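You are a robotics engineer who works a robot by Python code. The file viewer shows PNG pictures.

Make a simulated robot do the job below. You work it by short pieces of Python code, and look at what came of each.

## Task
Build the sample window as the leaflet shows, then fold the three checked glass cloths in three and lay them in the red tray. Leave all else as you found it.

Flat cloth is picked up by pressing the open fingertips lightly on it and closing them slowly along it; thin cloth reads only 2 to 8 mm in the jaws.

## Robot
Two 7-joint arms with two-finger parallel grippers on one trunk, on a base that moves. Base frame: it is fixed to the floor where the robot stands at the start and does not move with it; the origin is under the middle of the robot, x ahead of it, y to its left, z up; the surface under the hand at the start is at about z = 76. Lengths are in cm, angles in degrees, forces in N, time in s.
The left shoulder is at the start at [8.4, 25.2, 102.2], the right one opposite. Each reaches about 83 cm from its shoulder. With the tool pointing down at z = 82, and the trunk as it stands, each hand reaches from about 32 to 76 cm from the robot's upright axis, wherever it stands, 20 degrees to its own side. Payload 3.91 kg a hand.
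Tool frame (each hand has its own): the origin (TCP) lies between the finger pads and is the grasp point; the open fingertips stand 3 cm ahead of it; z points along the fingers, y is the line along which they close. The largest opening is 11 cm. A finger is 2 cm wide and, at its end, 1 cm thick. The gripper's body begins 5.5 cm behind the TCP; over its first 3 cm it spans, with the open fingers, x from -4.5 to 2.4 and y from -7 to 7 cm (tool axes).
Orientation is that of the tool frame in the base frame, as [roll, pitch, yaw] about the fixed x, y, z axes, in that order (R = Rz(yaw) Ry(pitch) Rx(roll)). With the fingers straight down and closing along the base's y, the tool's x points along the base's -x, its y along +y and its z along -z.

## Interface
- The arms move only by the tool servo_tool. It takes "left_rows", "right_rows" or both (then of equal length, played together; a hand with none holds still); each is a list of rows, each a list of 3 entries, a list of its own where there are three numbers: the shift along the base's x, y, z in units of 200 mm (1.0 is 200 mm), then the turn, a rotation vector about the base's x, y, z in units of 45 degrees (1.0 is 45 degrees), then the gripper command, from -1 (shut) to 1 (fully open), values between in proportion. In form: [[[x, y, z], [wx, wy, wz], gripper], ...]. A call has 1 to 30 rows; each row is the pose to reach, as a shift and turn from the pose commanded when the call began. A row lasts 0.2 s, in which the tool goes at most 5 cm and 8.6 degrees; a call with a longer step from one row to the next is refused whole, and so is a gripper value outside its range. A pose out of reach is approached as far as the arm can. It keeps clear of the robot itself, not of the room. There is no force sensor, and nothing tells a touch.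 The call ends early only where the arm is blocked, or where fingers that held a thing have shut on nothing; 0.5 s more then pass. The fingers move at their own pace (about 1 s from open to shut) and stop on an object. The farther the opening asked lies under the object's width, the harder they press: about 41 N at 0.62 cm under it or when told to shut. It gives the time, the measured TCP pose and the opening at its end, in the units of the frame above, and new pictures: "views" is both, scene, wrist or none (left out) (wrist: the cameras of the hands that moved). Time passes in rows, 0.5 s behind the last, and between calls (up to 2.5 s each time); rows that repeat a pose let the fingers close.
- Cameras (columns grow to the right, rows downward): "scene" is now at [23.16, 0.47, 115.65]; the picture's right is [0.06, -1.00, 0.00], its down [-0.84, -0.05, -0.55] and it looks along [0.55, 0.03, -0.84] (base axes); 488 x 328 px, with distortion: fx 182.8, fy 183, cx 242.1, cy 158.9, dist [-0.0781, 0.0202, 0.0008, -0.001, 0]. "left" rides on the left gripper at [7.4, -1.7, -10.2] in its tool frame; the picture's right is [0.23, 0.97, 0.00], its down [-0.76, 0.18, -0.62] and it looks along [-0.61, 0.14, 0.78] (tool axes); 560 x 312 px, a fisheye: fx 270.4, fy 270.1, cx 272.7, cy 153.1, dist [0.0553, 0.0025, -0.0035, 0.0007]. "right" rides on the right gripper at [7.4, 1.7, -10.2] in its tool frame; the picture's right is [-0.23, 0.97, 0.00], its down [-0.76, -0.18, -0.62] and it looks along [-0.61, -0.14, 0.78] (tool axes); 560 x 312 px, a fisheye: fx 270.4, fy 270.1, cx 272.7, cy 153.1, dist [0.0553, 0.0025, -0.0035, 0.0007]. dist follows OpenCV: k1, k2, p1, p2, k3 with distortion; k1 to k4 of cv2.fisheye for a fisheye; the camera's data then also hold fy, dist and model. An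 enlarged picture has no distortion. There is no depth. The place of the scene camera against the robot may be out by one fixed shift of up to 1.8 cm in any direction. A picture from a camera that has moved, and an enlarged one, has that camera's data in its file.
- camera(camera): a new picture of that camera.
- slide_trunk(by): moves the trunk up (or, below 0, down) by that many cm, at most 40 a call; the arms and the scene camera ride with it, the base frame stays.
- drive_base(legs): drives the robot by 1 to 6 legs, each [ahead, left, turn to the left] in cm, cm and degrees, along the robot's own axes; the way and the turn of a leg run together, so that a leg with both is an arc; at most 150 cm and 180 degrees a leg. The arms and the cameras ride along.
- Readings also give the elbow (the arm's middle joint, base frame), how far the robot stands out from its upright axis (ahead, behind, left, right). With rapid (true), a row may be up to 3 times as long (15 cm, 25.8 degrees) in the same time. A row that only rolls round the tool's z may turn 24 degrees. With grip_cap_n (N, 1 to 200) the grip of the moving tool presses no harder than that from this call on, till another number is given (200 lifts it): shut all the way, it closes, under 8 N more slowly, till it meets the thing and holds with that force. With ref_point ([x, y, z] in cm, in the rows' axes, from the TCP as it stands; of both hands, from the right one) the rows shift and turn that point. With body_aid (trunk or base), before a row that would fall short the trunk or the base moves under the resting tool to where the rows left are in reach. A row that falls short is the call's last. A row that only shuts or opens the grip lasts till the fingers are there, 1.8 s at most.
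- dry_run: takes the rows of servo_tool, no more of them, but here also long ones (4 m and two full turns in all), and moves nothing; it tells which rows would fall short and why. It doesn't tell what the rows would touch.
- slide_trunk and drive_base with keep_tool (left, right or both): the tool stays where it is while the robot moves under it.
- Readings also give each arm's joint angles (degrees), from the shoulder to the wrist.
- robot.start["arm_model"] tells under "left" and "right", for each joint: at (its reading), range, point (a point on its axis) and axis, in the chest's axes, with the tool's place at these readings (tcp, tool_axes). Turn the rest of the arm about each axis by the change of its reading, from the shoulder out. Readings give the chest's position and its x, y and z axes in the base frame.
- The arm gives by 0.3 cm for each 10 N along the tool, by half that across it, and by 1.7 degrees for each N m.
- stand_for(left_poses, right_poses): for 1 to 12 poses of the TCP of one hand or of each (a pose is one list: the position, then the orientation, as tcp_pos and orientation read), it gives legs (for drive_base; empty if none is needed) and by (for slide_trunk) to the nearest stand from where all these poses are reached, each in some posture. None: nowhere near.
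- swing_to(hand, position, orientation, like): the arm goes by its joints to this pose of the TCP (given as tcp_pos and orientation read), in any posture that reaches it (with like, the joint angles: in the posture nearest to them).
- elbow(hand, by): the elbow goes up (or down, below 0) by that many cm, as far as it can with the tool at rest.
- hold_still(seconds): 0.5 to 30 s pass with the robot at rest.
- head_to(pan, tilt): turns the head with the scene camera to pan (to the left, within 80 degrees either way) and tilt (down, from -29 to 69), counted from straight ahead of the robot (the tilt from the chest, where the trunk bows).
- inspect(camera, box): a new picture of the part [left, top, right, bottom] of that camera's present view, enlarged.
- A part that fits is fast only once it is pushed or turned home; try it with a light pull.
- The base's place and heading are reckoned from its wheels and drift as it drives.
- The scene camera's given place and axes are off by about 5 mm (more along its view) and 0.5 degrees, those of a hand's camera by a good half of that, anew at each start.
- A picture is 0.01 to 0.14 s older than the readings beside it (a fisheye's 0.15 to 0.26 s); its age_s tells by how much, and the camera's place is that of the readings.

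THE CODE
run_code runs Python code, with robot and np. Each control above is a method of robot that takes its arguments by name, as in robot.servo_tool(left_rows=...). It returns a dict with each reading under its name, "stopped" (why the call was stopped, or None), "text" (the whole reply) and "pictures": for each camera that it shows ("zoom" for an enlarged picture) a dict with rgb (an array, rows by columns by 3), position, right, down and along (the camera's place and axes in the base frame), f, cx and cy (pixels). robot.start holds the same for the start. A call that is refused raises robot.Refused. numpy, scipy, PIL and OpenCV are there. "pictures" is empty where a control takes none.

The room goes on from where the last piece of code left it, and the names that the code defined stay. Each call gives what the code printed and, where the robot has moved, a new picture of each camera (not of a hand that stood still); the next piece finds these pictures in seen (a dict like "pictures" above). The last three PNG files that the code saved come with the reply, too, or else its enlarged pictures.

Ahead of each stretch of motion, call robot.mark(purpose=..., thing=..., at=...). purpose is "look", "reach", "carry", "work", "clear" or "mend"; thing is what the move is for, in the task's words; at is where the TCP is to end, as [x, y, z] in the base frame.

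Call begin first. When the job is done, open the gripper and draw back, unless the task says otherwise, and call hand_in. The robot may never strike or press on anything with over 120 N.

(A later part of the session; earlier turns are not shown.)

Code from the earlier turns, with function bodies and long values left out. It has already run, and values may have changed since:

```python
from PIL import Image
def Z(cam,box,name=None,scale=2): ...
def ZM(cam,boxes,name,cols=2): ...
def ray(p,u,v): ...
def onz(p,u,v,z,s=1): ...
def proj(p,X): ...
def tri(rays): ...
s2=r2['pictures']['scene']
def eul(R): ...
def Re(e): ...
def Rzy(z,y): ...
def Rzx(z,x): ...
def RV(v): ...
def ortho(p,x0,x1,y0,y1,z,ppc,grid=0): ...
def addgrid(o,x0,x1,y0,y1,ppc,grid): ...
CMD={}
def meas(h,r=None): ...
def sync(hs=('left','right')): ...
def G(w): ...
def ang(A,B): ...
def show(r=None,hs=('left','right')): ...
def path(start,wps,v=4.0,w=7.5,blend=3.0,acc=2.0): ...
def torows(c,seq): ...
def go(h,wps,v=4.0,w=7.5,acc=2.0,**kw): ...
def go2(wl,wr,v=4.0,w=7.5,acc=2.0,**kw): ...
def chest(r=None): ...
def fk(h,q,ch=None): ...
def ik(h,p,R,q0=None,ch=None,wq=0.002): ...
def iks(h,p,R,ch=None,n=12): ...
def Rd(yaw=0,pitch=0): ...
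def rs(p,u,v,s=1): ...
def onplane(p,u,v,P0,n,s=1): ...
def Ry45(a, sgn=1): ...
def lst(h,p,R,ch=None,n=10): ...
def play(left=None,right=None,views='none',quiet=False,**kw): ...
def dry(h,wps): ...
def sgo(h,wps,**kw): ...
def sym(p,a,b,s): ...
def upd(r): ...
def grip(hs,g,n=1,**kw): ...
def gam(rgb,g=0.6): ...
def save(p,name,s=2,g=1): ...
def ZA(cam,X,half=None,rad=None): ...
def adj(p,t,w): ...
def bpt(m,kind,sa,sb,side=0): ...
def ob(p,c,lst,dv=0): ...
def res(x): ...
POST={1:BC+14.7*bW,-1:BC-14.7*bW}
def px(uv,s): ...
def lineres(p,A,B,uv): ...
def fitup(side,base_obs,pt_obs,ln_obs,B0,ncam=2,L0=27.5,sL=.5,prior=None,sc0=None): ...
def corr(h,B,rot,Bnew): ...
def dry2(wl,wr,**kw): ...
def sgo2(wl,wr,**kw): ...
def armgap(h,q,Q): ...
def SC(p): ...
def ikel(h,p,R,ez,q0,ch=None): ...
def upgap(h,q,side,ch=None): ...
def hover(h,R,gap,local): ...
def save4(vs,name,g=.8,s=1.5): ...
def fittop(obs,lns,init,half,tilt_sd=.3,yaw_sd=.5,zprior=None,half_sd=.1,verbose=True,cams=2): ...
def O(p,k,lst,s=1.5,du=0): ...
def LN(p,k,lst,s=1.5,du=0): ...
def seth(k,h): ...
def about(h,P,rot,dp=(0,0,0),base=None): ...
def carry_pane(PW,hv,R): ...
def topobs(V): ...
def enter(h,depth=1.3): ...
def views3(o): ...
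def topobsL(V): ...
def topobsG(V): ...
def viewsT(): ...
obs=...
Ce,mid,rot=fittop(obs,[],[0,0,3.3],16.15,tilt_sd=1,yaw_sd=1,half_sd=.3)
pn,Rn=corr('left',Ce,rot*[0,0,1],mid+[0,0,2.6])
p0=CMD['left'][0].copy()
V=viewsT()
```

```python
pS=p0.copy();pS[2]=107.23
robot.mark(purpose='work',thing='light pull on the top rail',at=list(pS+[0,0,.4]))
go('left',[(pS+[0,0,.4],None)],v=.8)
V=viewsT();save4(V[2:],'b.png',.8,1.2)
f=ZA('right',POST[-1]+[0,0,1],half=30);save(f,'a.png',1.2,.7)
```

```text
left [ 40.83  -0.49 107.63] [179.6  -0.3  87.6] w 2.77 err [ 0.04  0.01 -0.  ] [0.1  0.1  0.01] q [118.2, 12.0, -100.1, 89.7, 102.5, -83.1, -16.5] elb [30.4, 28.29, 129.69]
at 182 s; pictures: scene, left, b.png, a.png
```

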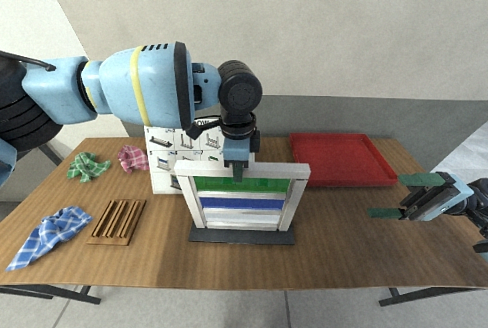

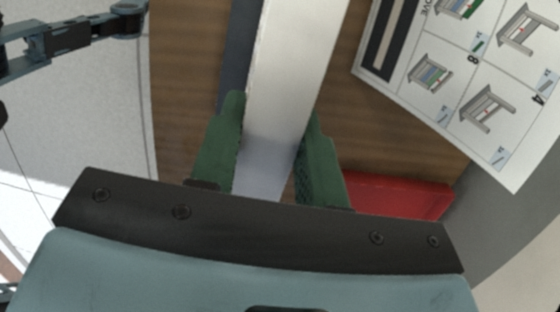

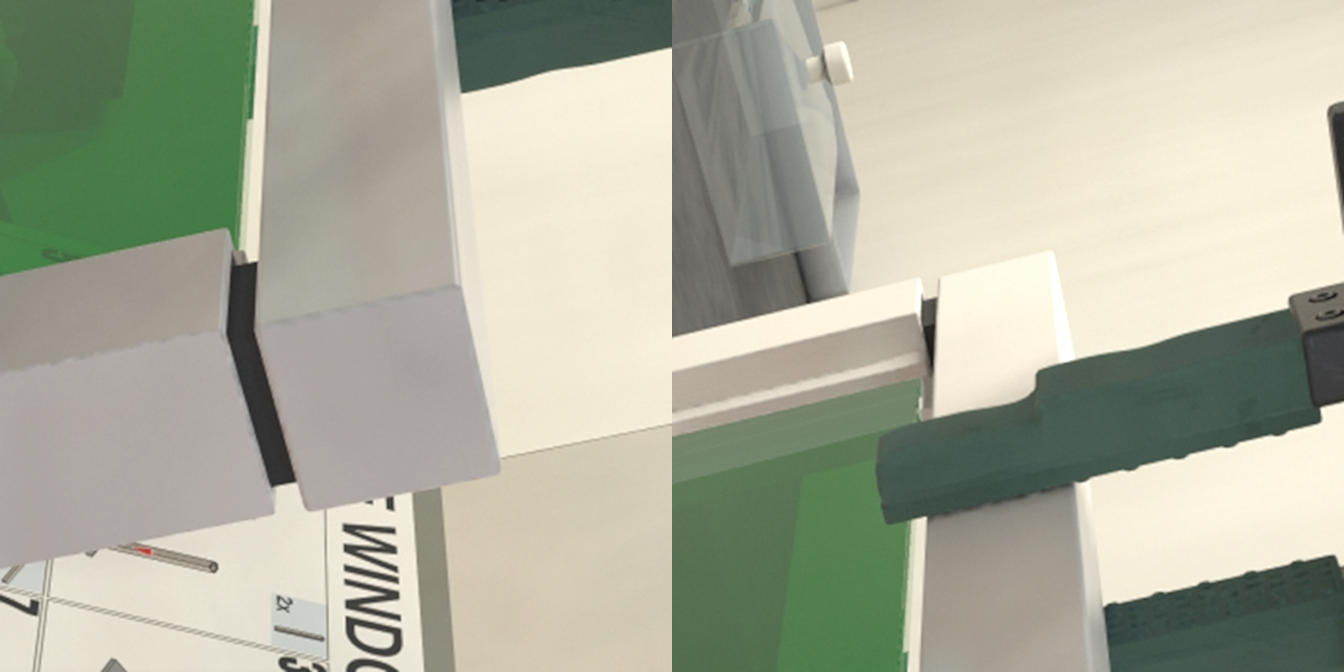

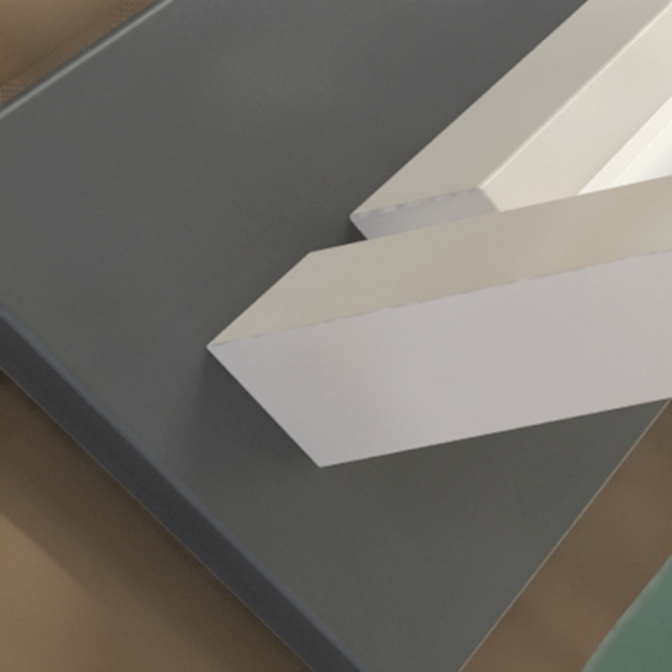

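```python
robot.mark(purpose='work',thing='seat the top rail',at=list(pS))
go('left',[(pS+[0,0,-.7],None)],v=.8,quiet=True)
robot.mark(purpose='clear',thing='top rail',at=[36,30,116])
play(left=[(pS,CMD['left'][1],CMD['left'][2])]*2+[(pS,CMD['left'][1],G(6))],quiet=True)
V=viewsT();save4(V[2:],'b.png',.8,1.2)
wl=[(pS+[0,0,8],None,G(6),.7),([38,22,117],Rd(-50),G(6)),([36,52,104],Rd(0),G(6))]
wr=[([28,-34,112],Rd(20,10),G(6))]
sgo2(wl,wr)
Z('scene',[160,140,330,255],'a.png',2.5)
```

```text
left [ 35.98  52.06 103.89] [-179.9   -0.2 -179.8] w 5.97 err [-0.02  0.06 -0.11] [-0.1  0.2  0.2] q [123.0, 81.5, -110.1, 96.3, 92.5, -87.6, 14.5] elb [5.6, 56.81, 124.09]
right [ 27.98 -33.96 112.05] [ 179.9   10.2 -159.8] w 6.0 err [-0.02  0.04  0.05] [ 0.16 -0.15  0.22] q [64.0, 72.3, -26.1, 136.3, 93.0, -106.9, 36.9] elb [8.21, -57.4, 117.29]
at 188 s; pictures: scene, right, left, b.png, a.png
```

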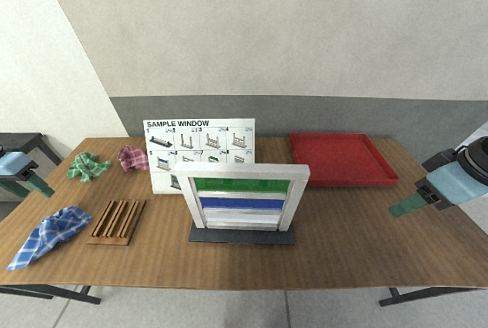

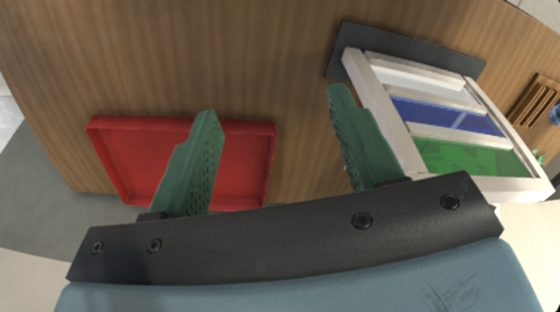

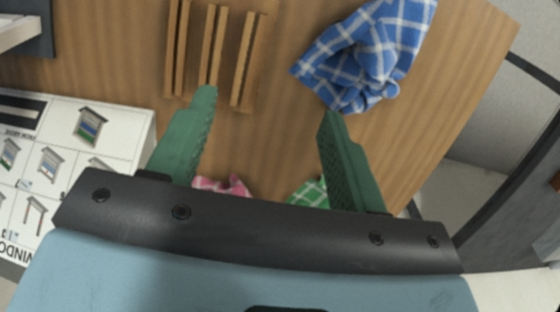

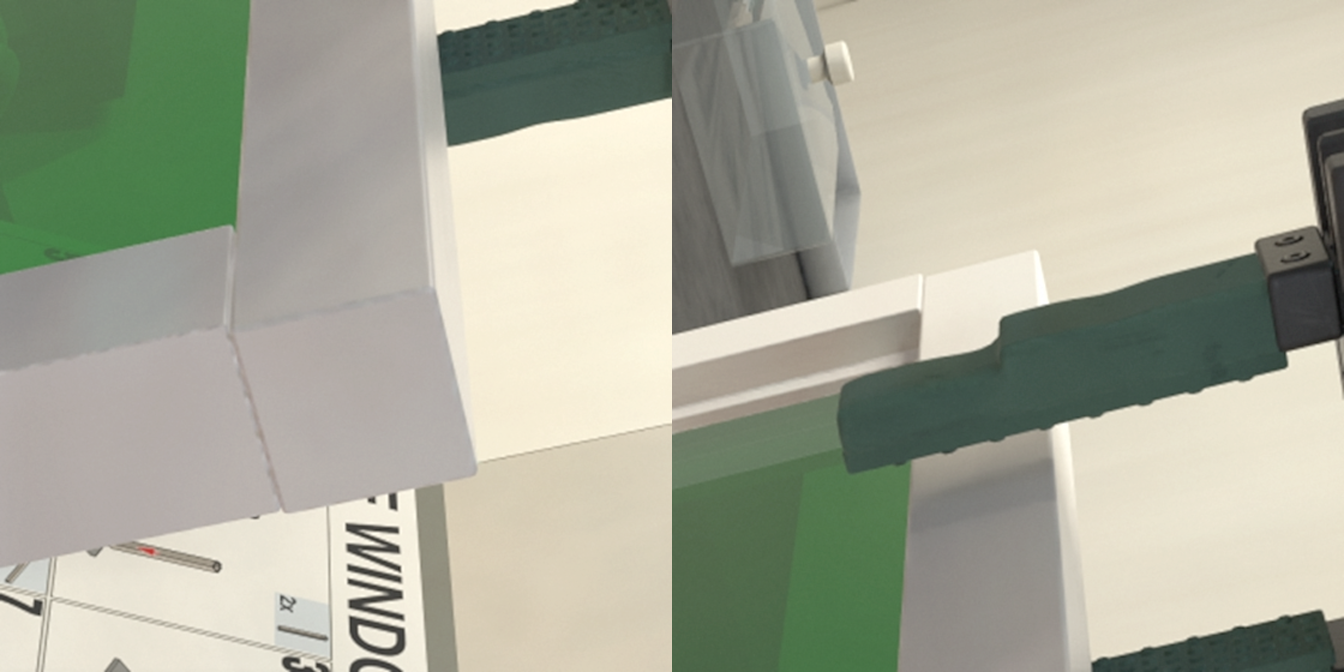

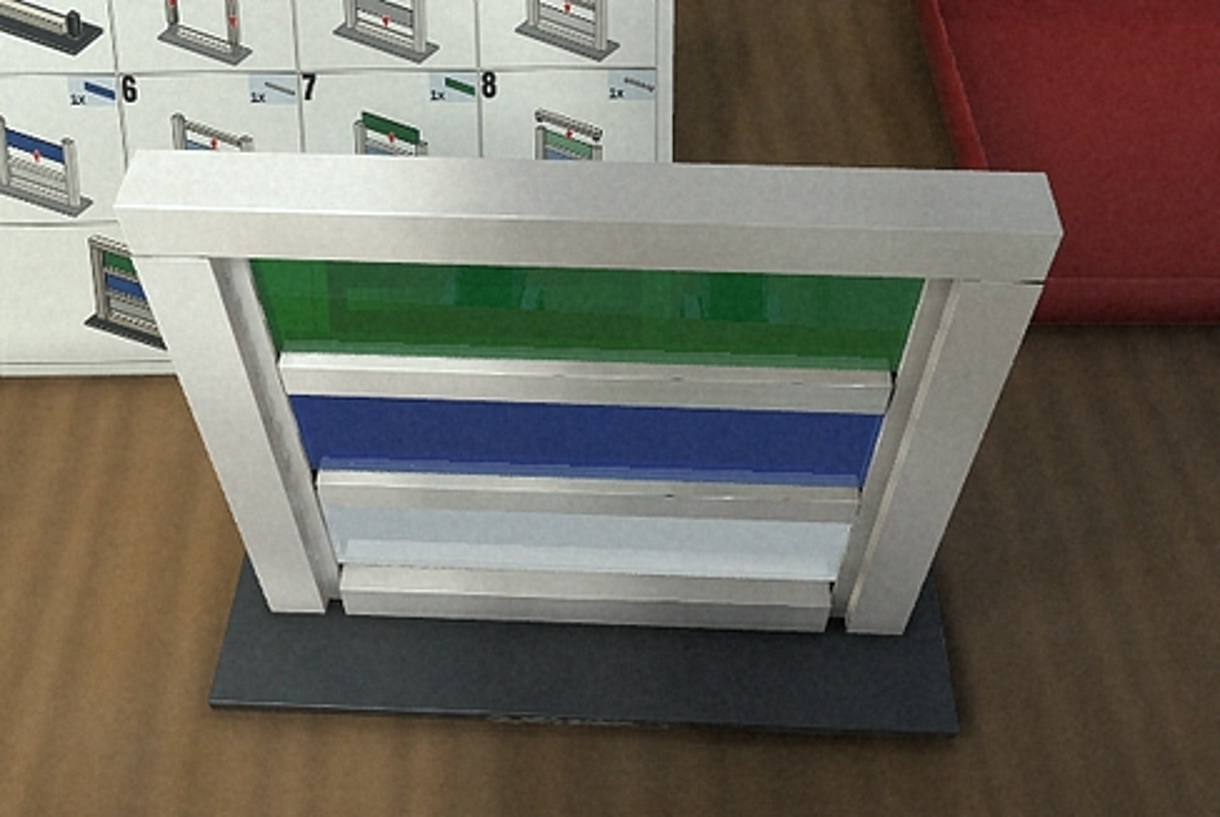

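```python
sN=robot.camera(camera='scene')['pictures']['scene'];sN_=SC(sN)
for n,uv in dict(footL=(100,303),footL2=(78,297),footR=(381,306),footR2=(400,298)).items(): print(n,onz(sN_,*uv,2))
zt=Z('scene',[280,122,410,195],None);zt_=SC(zt)
Image.fromarray(ortho(zt_,52,94,-76,-22,80,20,2)).save('a.png')
zl=Z('left',[280,0,450,125],'b.png',2)
zs=Z('scene',[0,195,105,275],'c.png',2.5)
```

```text
footL [22.61 86.43  2.  ]
footL2 [ 25.28 102.27   2.  ]
footR [ 21.35 -87.3    2.  ]
footR2 [  25.03 -101.68    2.  ]
at 188 s; pictures: a.png, b.png, c.png
```

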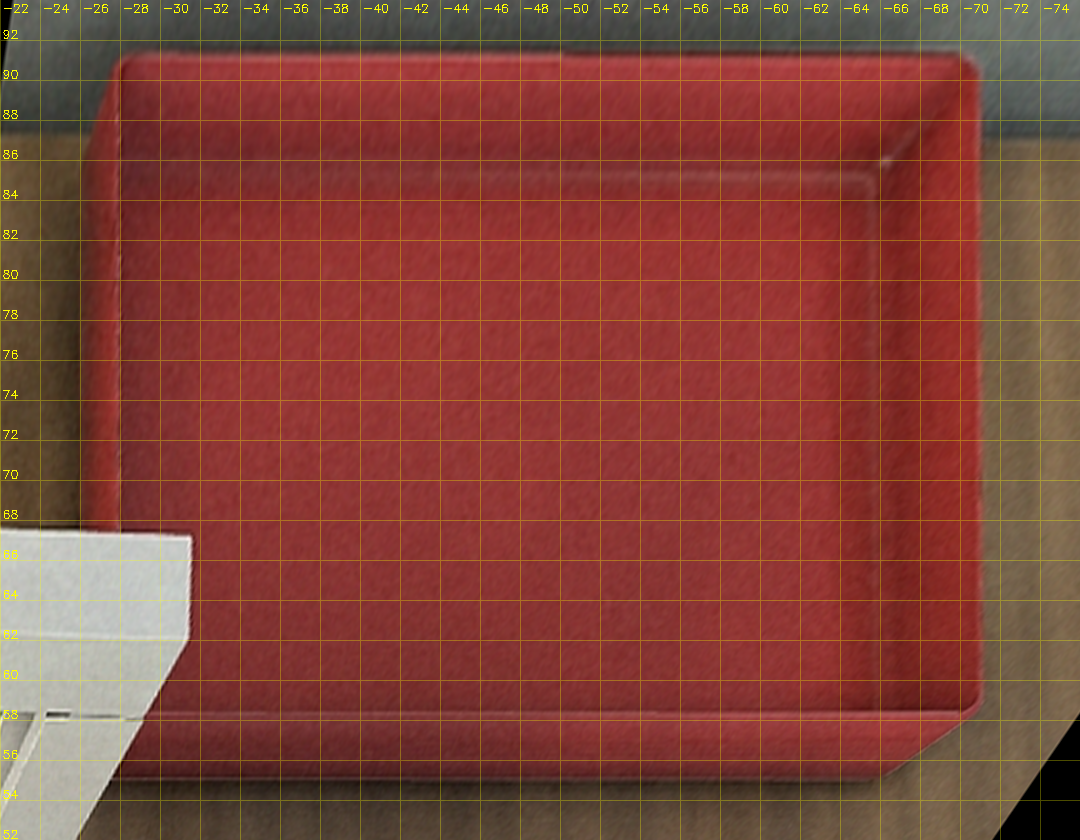

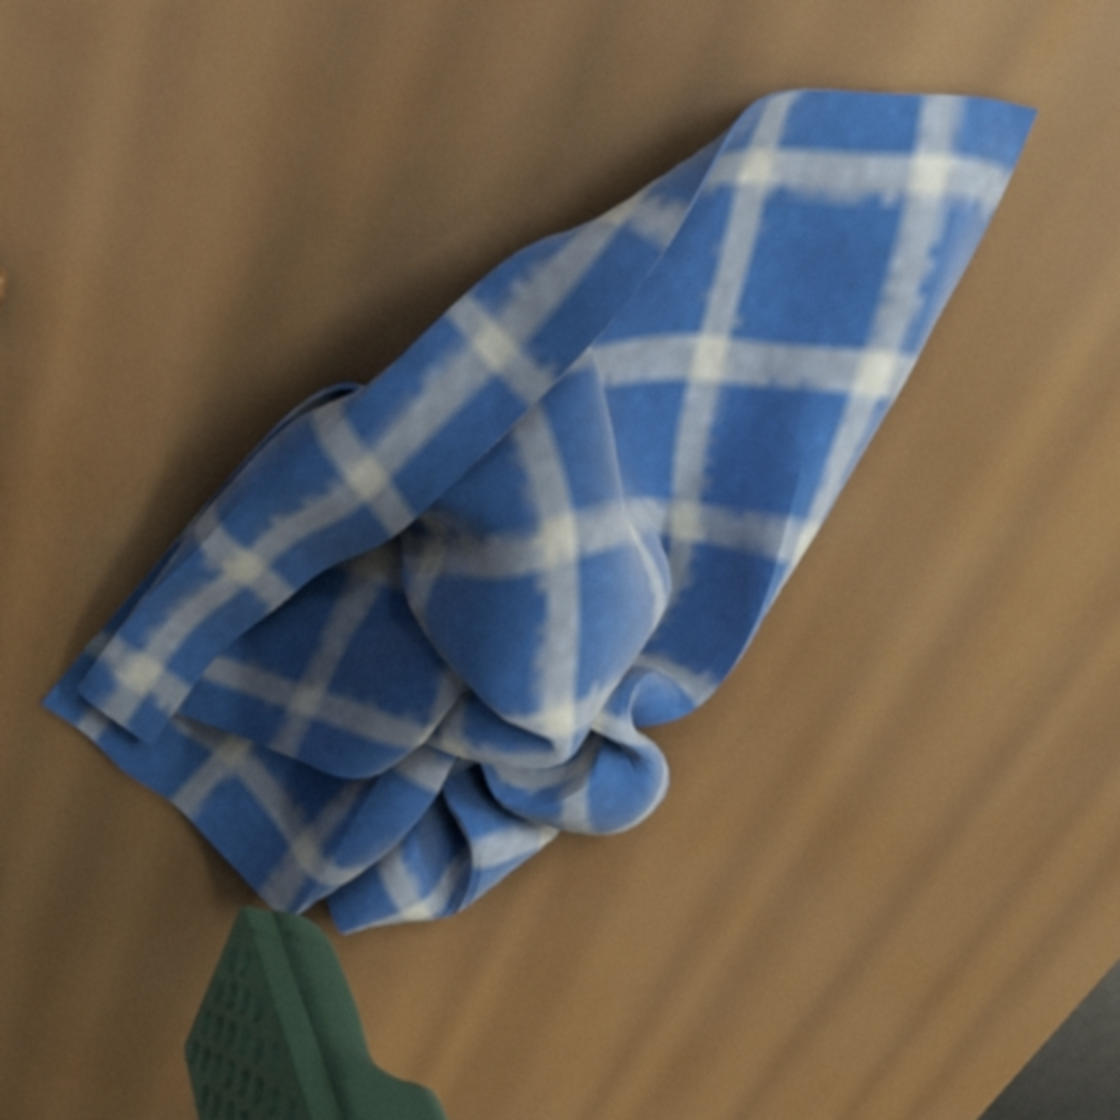

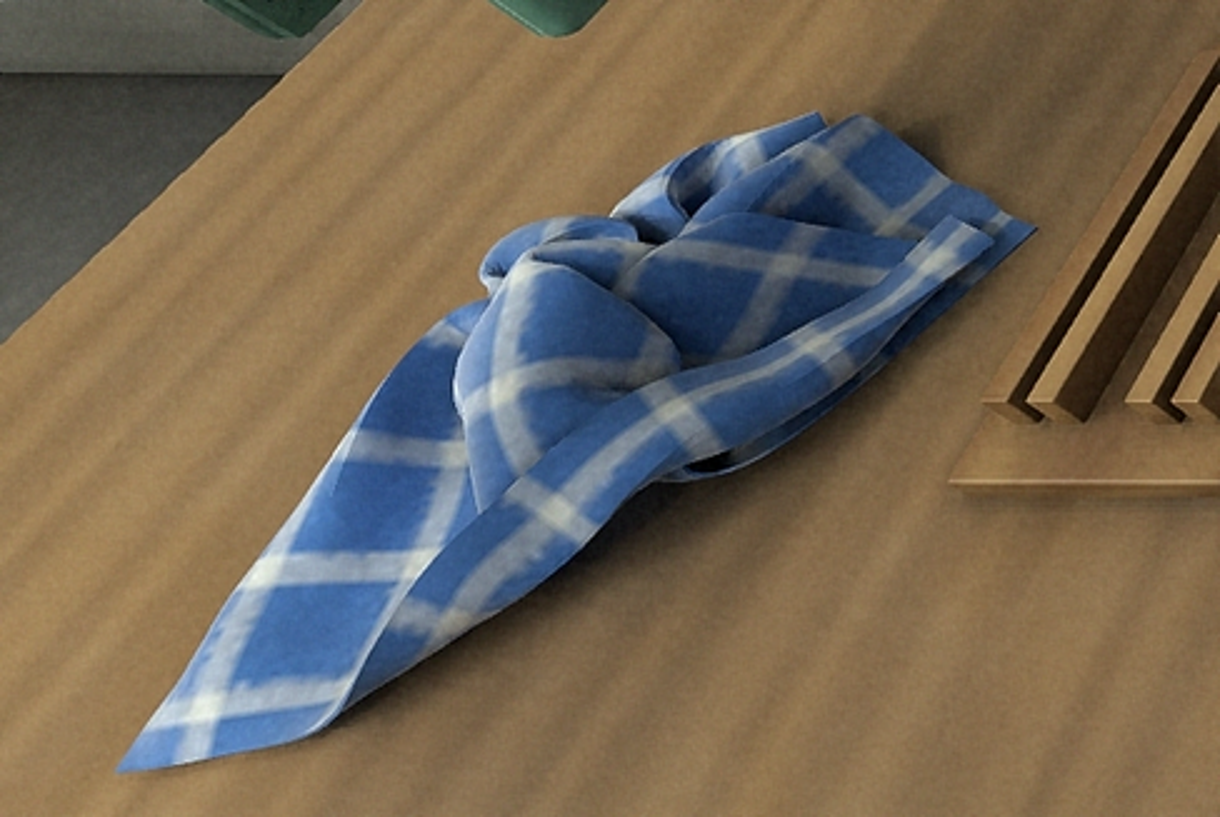

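```python
zs_=SC(zs)
for n,a,b in [('A',(1035,108),(116,771)),('B',(140,742),(950,215)),('B2',(80,692),(993,238)),('C',(42,703),(1037,228)),('D',(343,933),(818,112)),('x1',(928,175),(207,708)),('x2',(872,378),(262,571)),('x3',(708,357),(420,562)),('x4',(365,477),(672,410)),('x5',(240,568),(808,346)),('x6',(137,672),(935,258)),('top',(557,720),(515,280))]:
    print(n,*tri([rs(zl,*a,2),rs(zs_,*b,2.5)]))
```

```text
A [24.18 73.89 76.15] [0.39, 0.39]
B [42.3  58.64 77.44] [0.17, 0.17]
B2 [41.49 56.7  77.09] [0.13, 0.13]
C [42.26 55.87 76.41] [0.15, 0.15]
D [46.31 66.14 78.15] [0.14, 0.14]
x1 [25.81 72.04 76.72] [0.39, 0.39]
x2 [29.56 72.59 77.95] [0.43, 0.43]
x3 [30.2  69.26 76.55] [0.32, 0.32]
x4 [34.07 61.27 79.74] [0.29, 0.29]
x5 [36.9  59.5  78.44] [0.33, 0.33]
x6 [40.45 57.94 77.58] [0.14, 0.14]
top [37.31 66.72 82.92] [0.38, 0.38]
at 188 s; pictures: none, as the robot has not moved
```

```python
z1=Z('left',[400,0,560,312],'a.png',1.5)
z2=Z('scene',[0,100,80,220],'b.png',2)
for uv in [(42,135),(0,133),(0,146),(63,165)]: print(uv,onz(sN_,*uv,76),onz(sN_,*uv,0))
for uv in [(0,97),(130,80),(50,205),(205,300),(165,265),(400,160)]: print(uv,onz(s2,*uv,76,2.5),onz(s2,*uv,0,2.5))
```

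```text
(42, 135) [ 96.01 122.8   76.  ] [197.88 271.2    0.  ]
(0, 133) [ 98.34 152.17  76.  ] [202.98 335.51   0.  ]
(0, 146) [ 85.61 139.19  76.  ] [175.11 307.1    0.  ]
(63, 165) [70.45 89.69 76.  ] [141.9  198.68   0.  ]
(0, 97) [ 23.33 289.11  76.  ] [ 25.53 813.67   0.  ]
(130, 80) [ 60.47 289.62  76.  ] [131.47 815.15   0.  ]
(50, 205) [ 15.94 161.39  76.  ] [  4.44 449.33   0.  ]
(205, 300) [25.63 92.65 76.  ] [ 32.09 253.22   0.  ]
(165, 265) [ 24.66 110.81  76.  ] [ 29.32 305.05   0.  ]
(400, 160) [ 78.34 118.27  76.  ] [182.46 326.31   0.  ]
at 188 s; pictures: a.png, b.png
```

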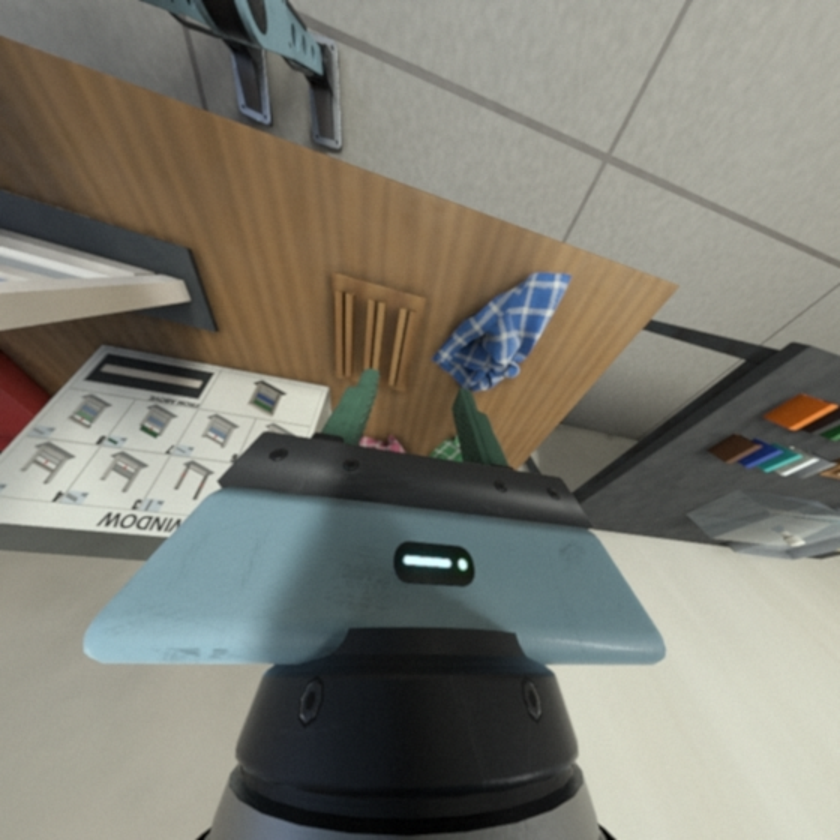

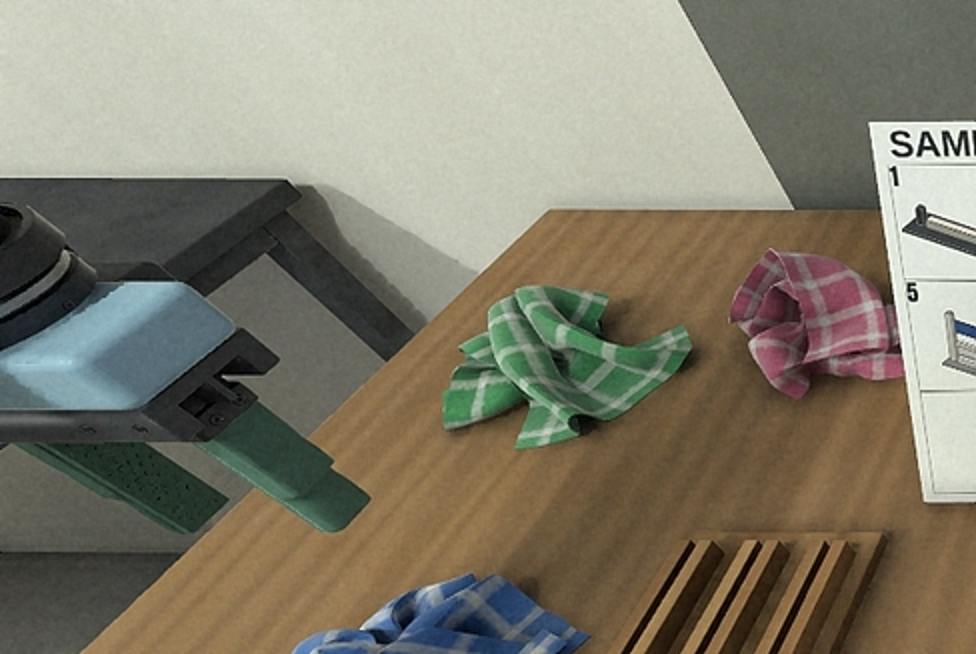

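```python
z1=ZA('left',[41.5,58,77],half=25);save(z1,'a.png',2)
z2=ZA('scene',[41.5,58,77],half=10);save(z2,'b.png',2.5)
```

```text
at 188 s; pictures: a.png, b.png
```

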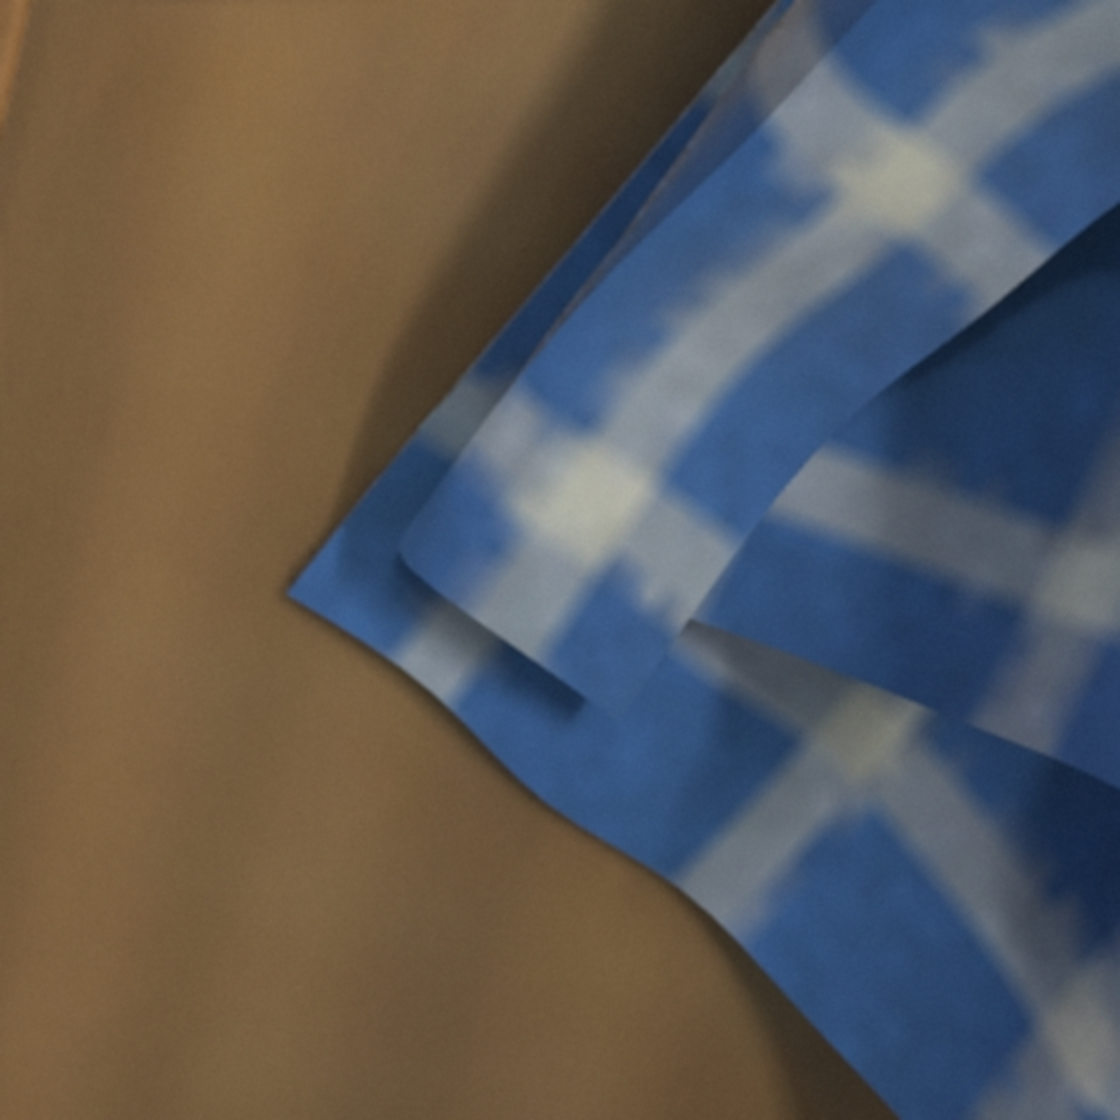

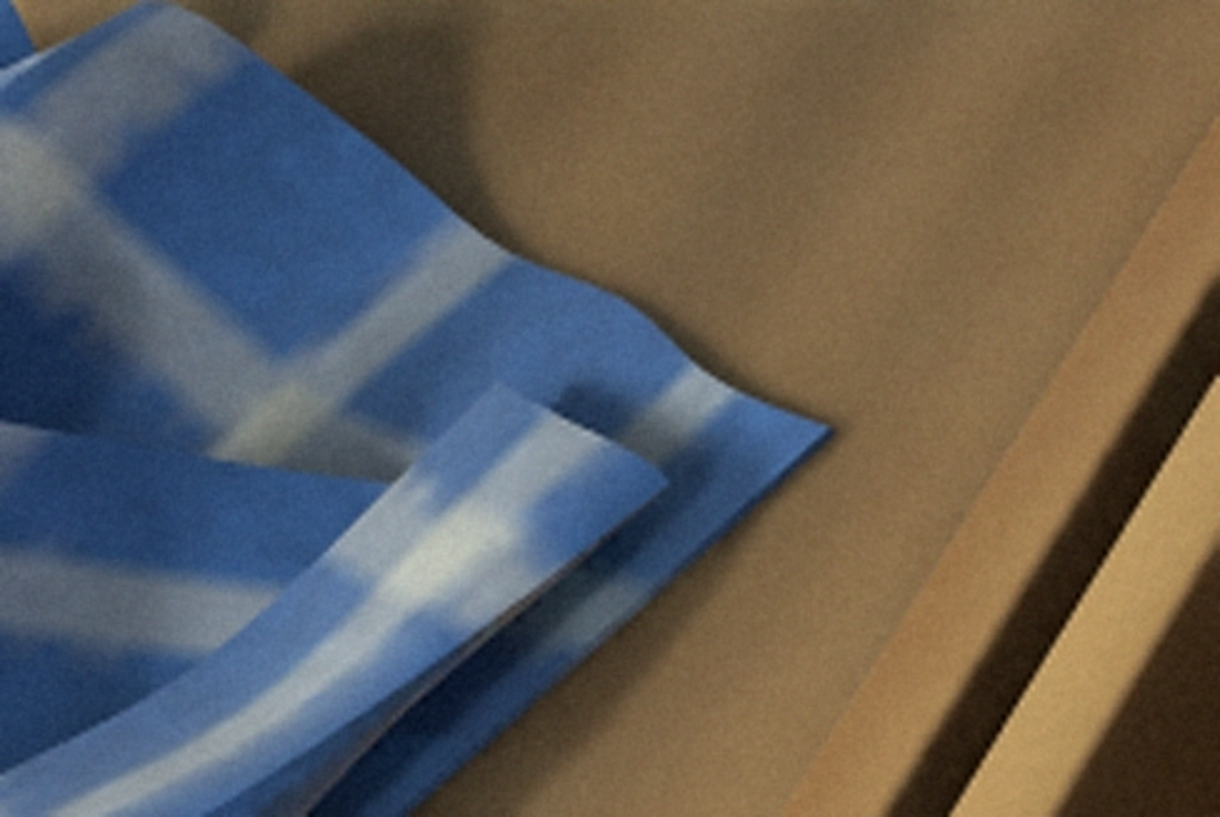

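```python
PA=np.array([26.6,72.9,79.0]);RA=Rd(-78.5)
robot.mark(purpose='reach',thing='corner of the blue cloth',at=list(PA))
sgo('left',[(PA+[1,-3,12],RA,G(4)),(PA+[0,0,6],RA,G(4))])
zl=Z('left',[170,0,380,200],None)
Image.fromarray(ortho(zl,18,38,58,80,76.0,45,1)).save('a.png')
```

```text
left [26.66 72.97 84.95] [179.8   0.  101.4] w 4.14 err [ 0.06  0.07 -0.05] [ 0.04 -0.2  -0.1 ] q [93.0, 80.4, -117.9, 55.1, 113.8, -56.9, -110.5] elb [5.6, 56.61, 119.7]
at 192 s; pictures: scene, left, a.png
```

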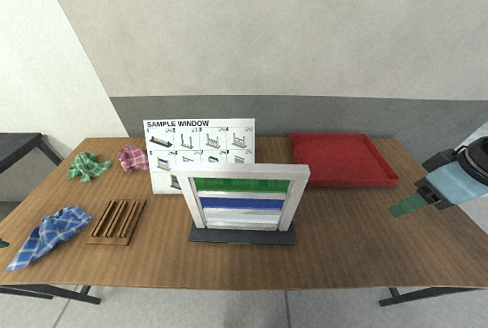

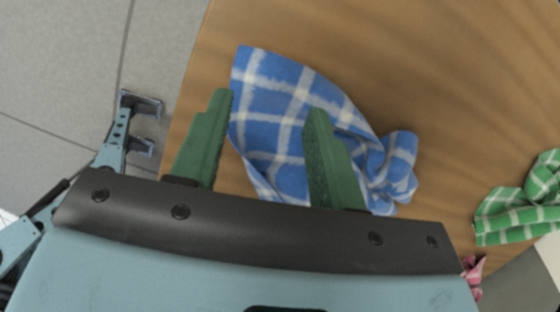

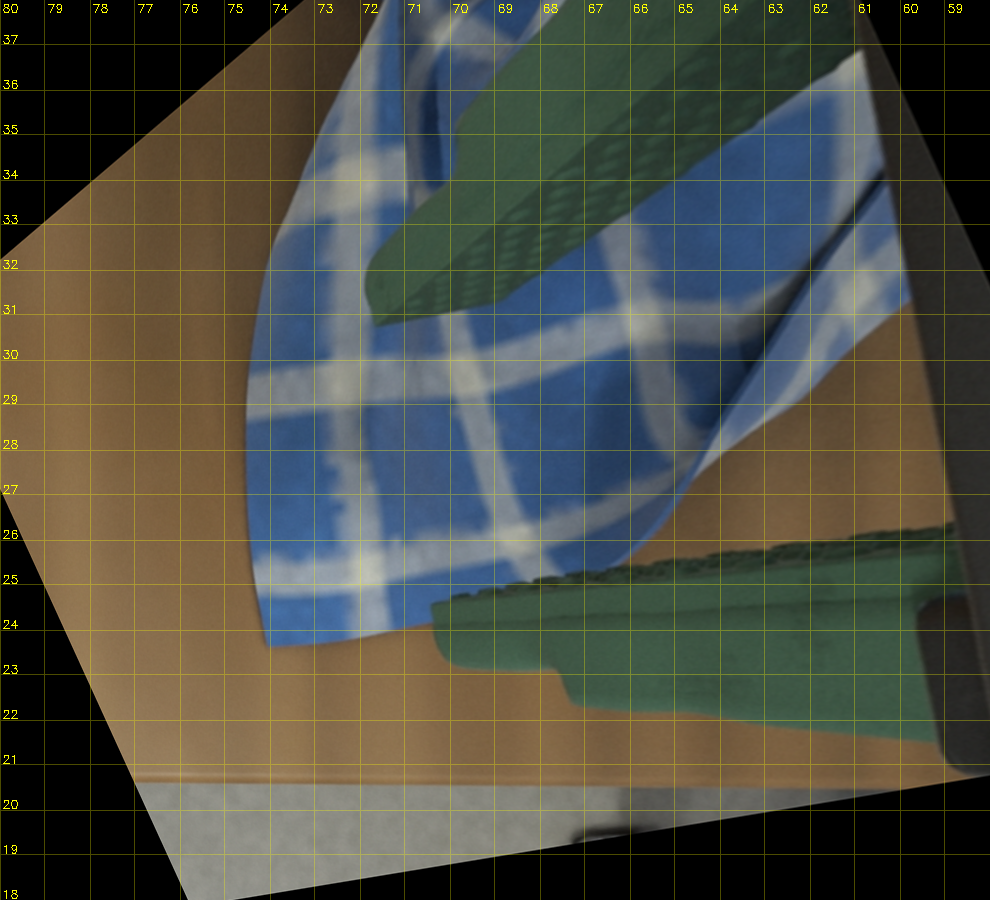

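```python
PA=np.array([26.2,72.9,78.6]);RA=Rd(-81)
go('left',[(PA+[0,0,1.5],RA,G(4)),(PA,RA,G(4),.4)],v=2)
z1=Z('left',[190,40,370,200],'a.png',1.5)
```

```text
left [26.24 72.93 79.19] [179.9  -0.2  99.3] w 3.91 err [0.04 0.03 0.59] [ 0.21 -0.07  0.3 ] q [80.6, 71.8, -119.9, 43.6, 129.0, -50.2, -121.3] elb [9.01, 55.1, 116.18]
at 194 s; pictures: scene, left, a.png
```

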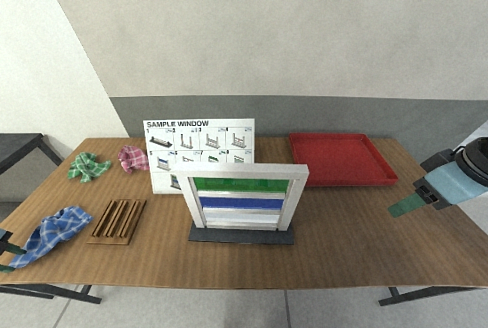

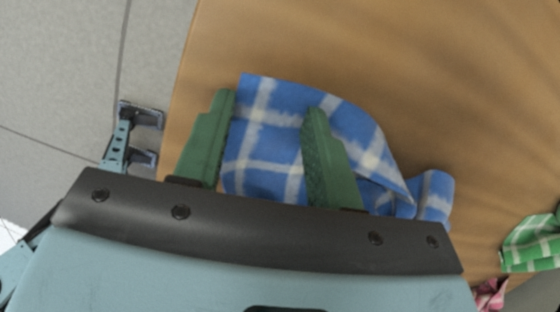

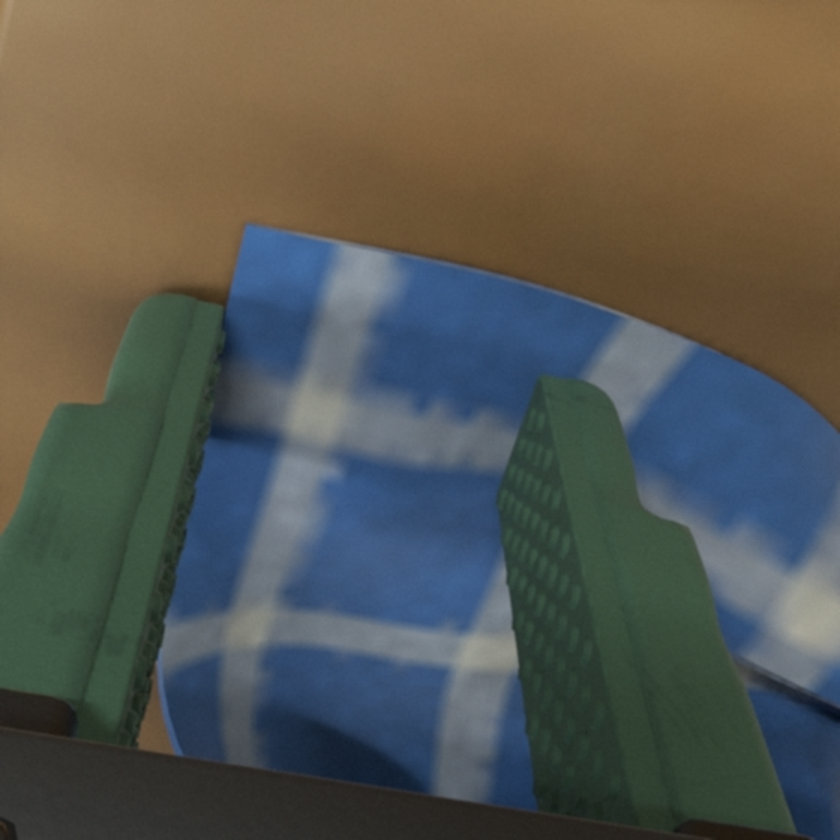

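```python
def pinch_rows(h,z,w0,step=.45):
    p=CMD[h][0].copy();p[2]=z;R=CMD[h][1]
    ws=list(np.arange(w0-step,1.2,-step))
    return [(p,R,G(w0))]+[(p,R,G(w)) for w in ws]+[(p,R,G(.7)),(p,R,-1),(p,R,-1)]
robot.mark(purpose='work',thing='pinch the corner of the blue cloth',at=list(PA))
play(left=pinch_rows('left',78.95,3.9))
z1=Z('left',[190,40,370,200],'a.png',1.5)
robot.mark(purpose='carry',thing='blue cloth by its corner',at=[28,70,88])
go('left',[(CMD['left'][0]+[0,0,3],None,None,.5),(CMD['left'][0]+[2,-2,9],None)],v=2.5)
z1=Z('left',[190,40,370,200],'b.png',1.5)
Z('scene',[0,180,105,275],'c.png',2)
```

```text
left [26.35 73.01 79.26] [179.8   0.   99.4] w 0.72 err [0.15 0.11 0.31] [ 0.03 -0.2   0.4 ] q [80.7, 72.1, -119.5, 43.9, 128.7, -50.3, -121.1] elb [8.89, 55.1, 116.32]
left [28.18 71.   87.95] [179.9   0.3  99. ] w 0.23 err [-0.02  0.1   0.  ] [-0.28 -0.15  0.  ] q [98.4, 83.0, -115.7, 62.0, 106.0, -61.7, -106.0] elb [4.4, 57.0, 120.79]
at 203 s; pictures: scene, left, a.png, b.png, c.png
```

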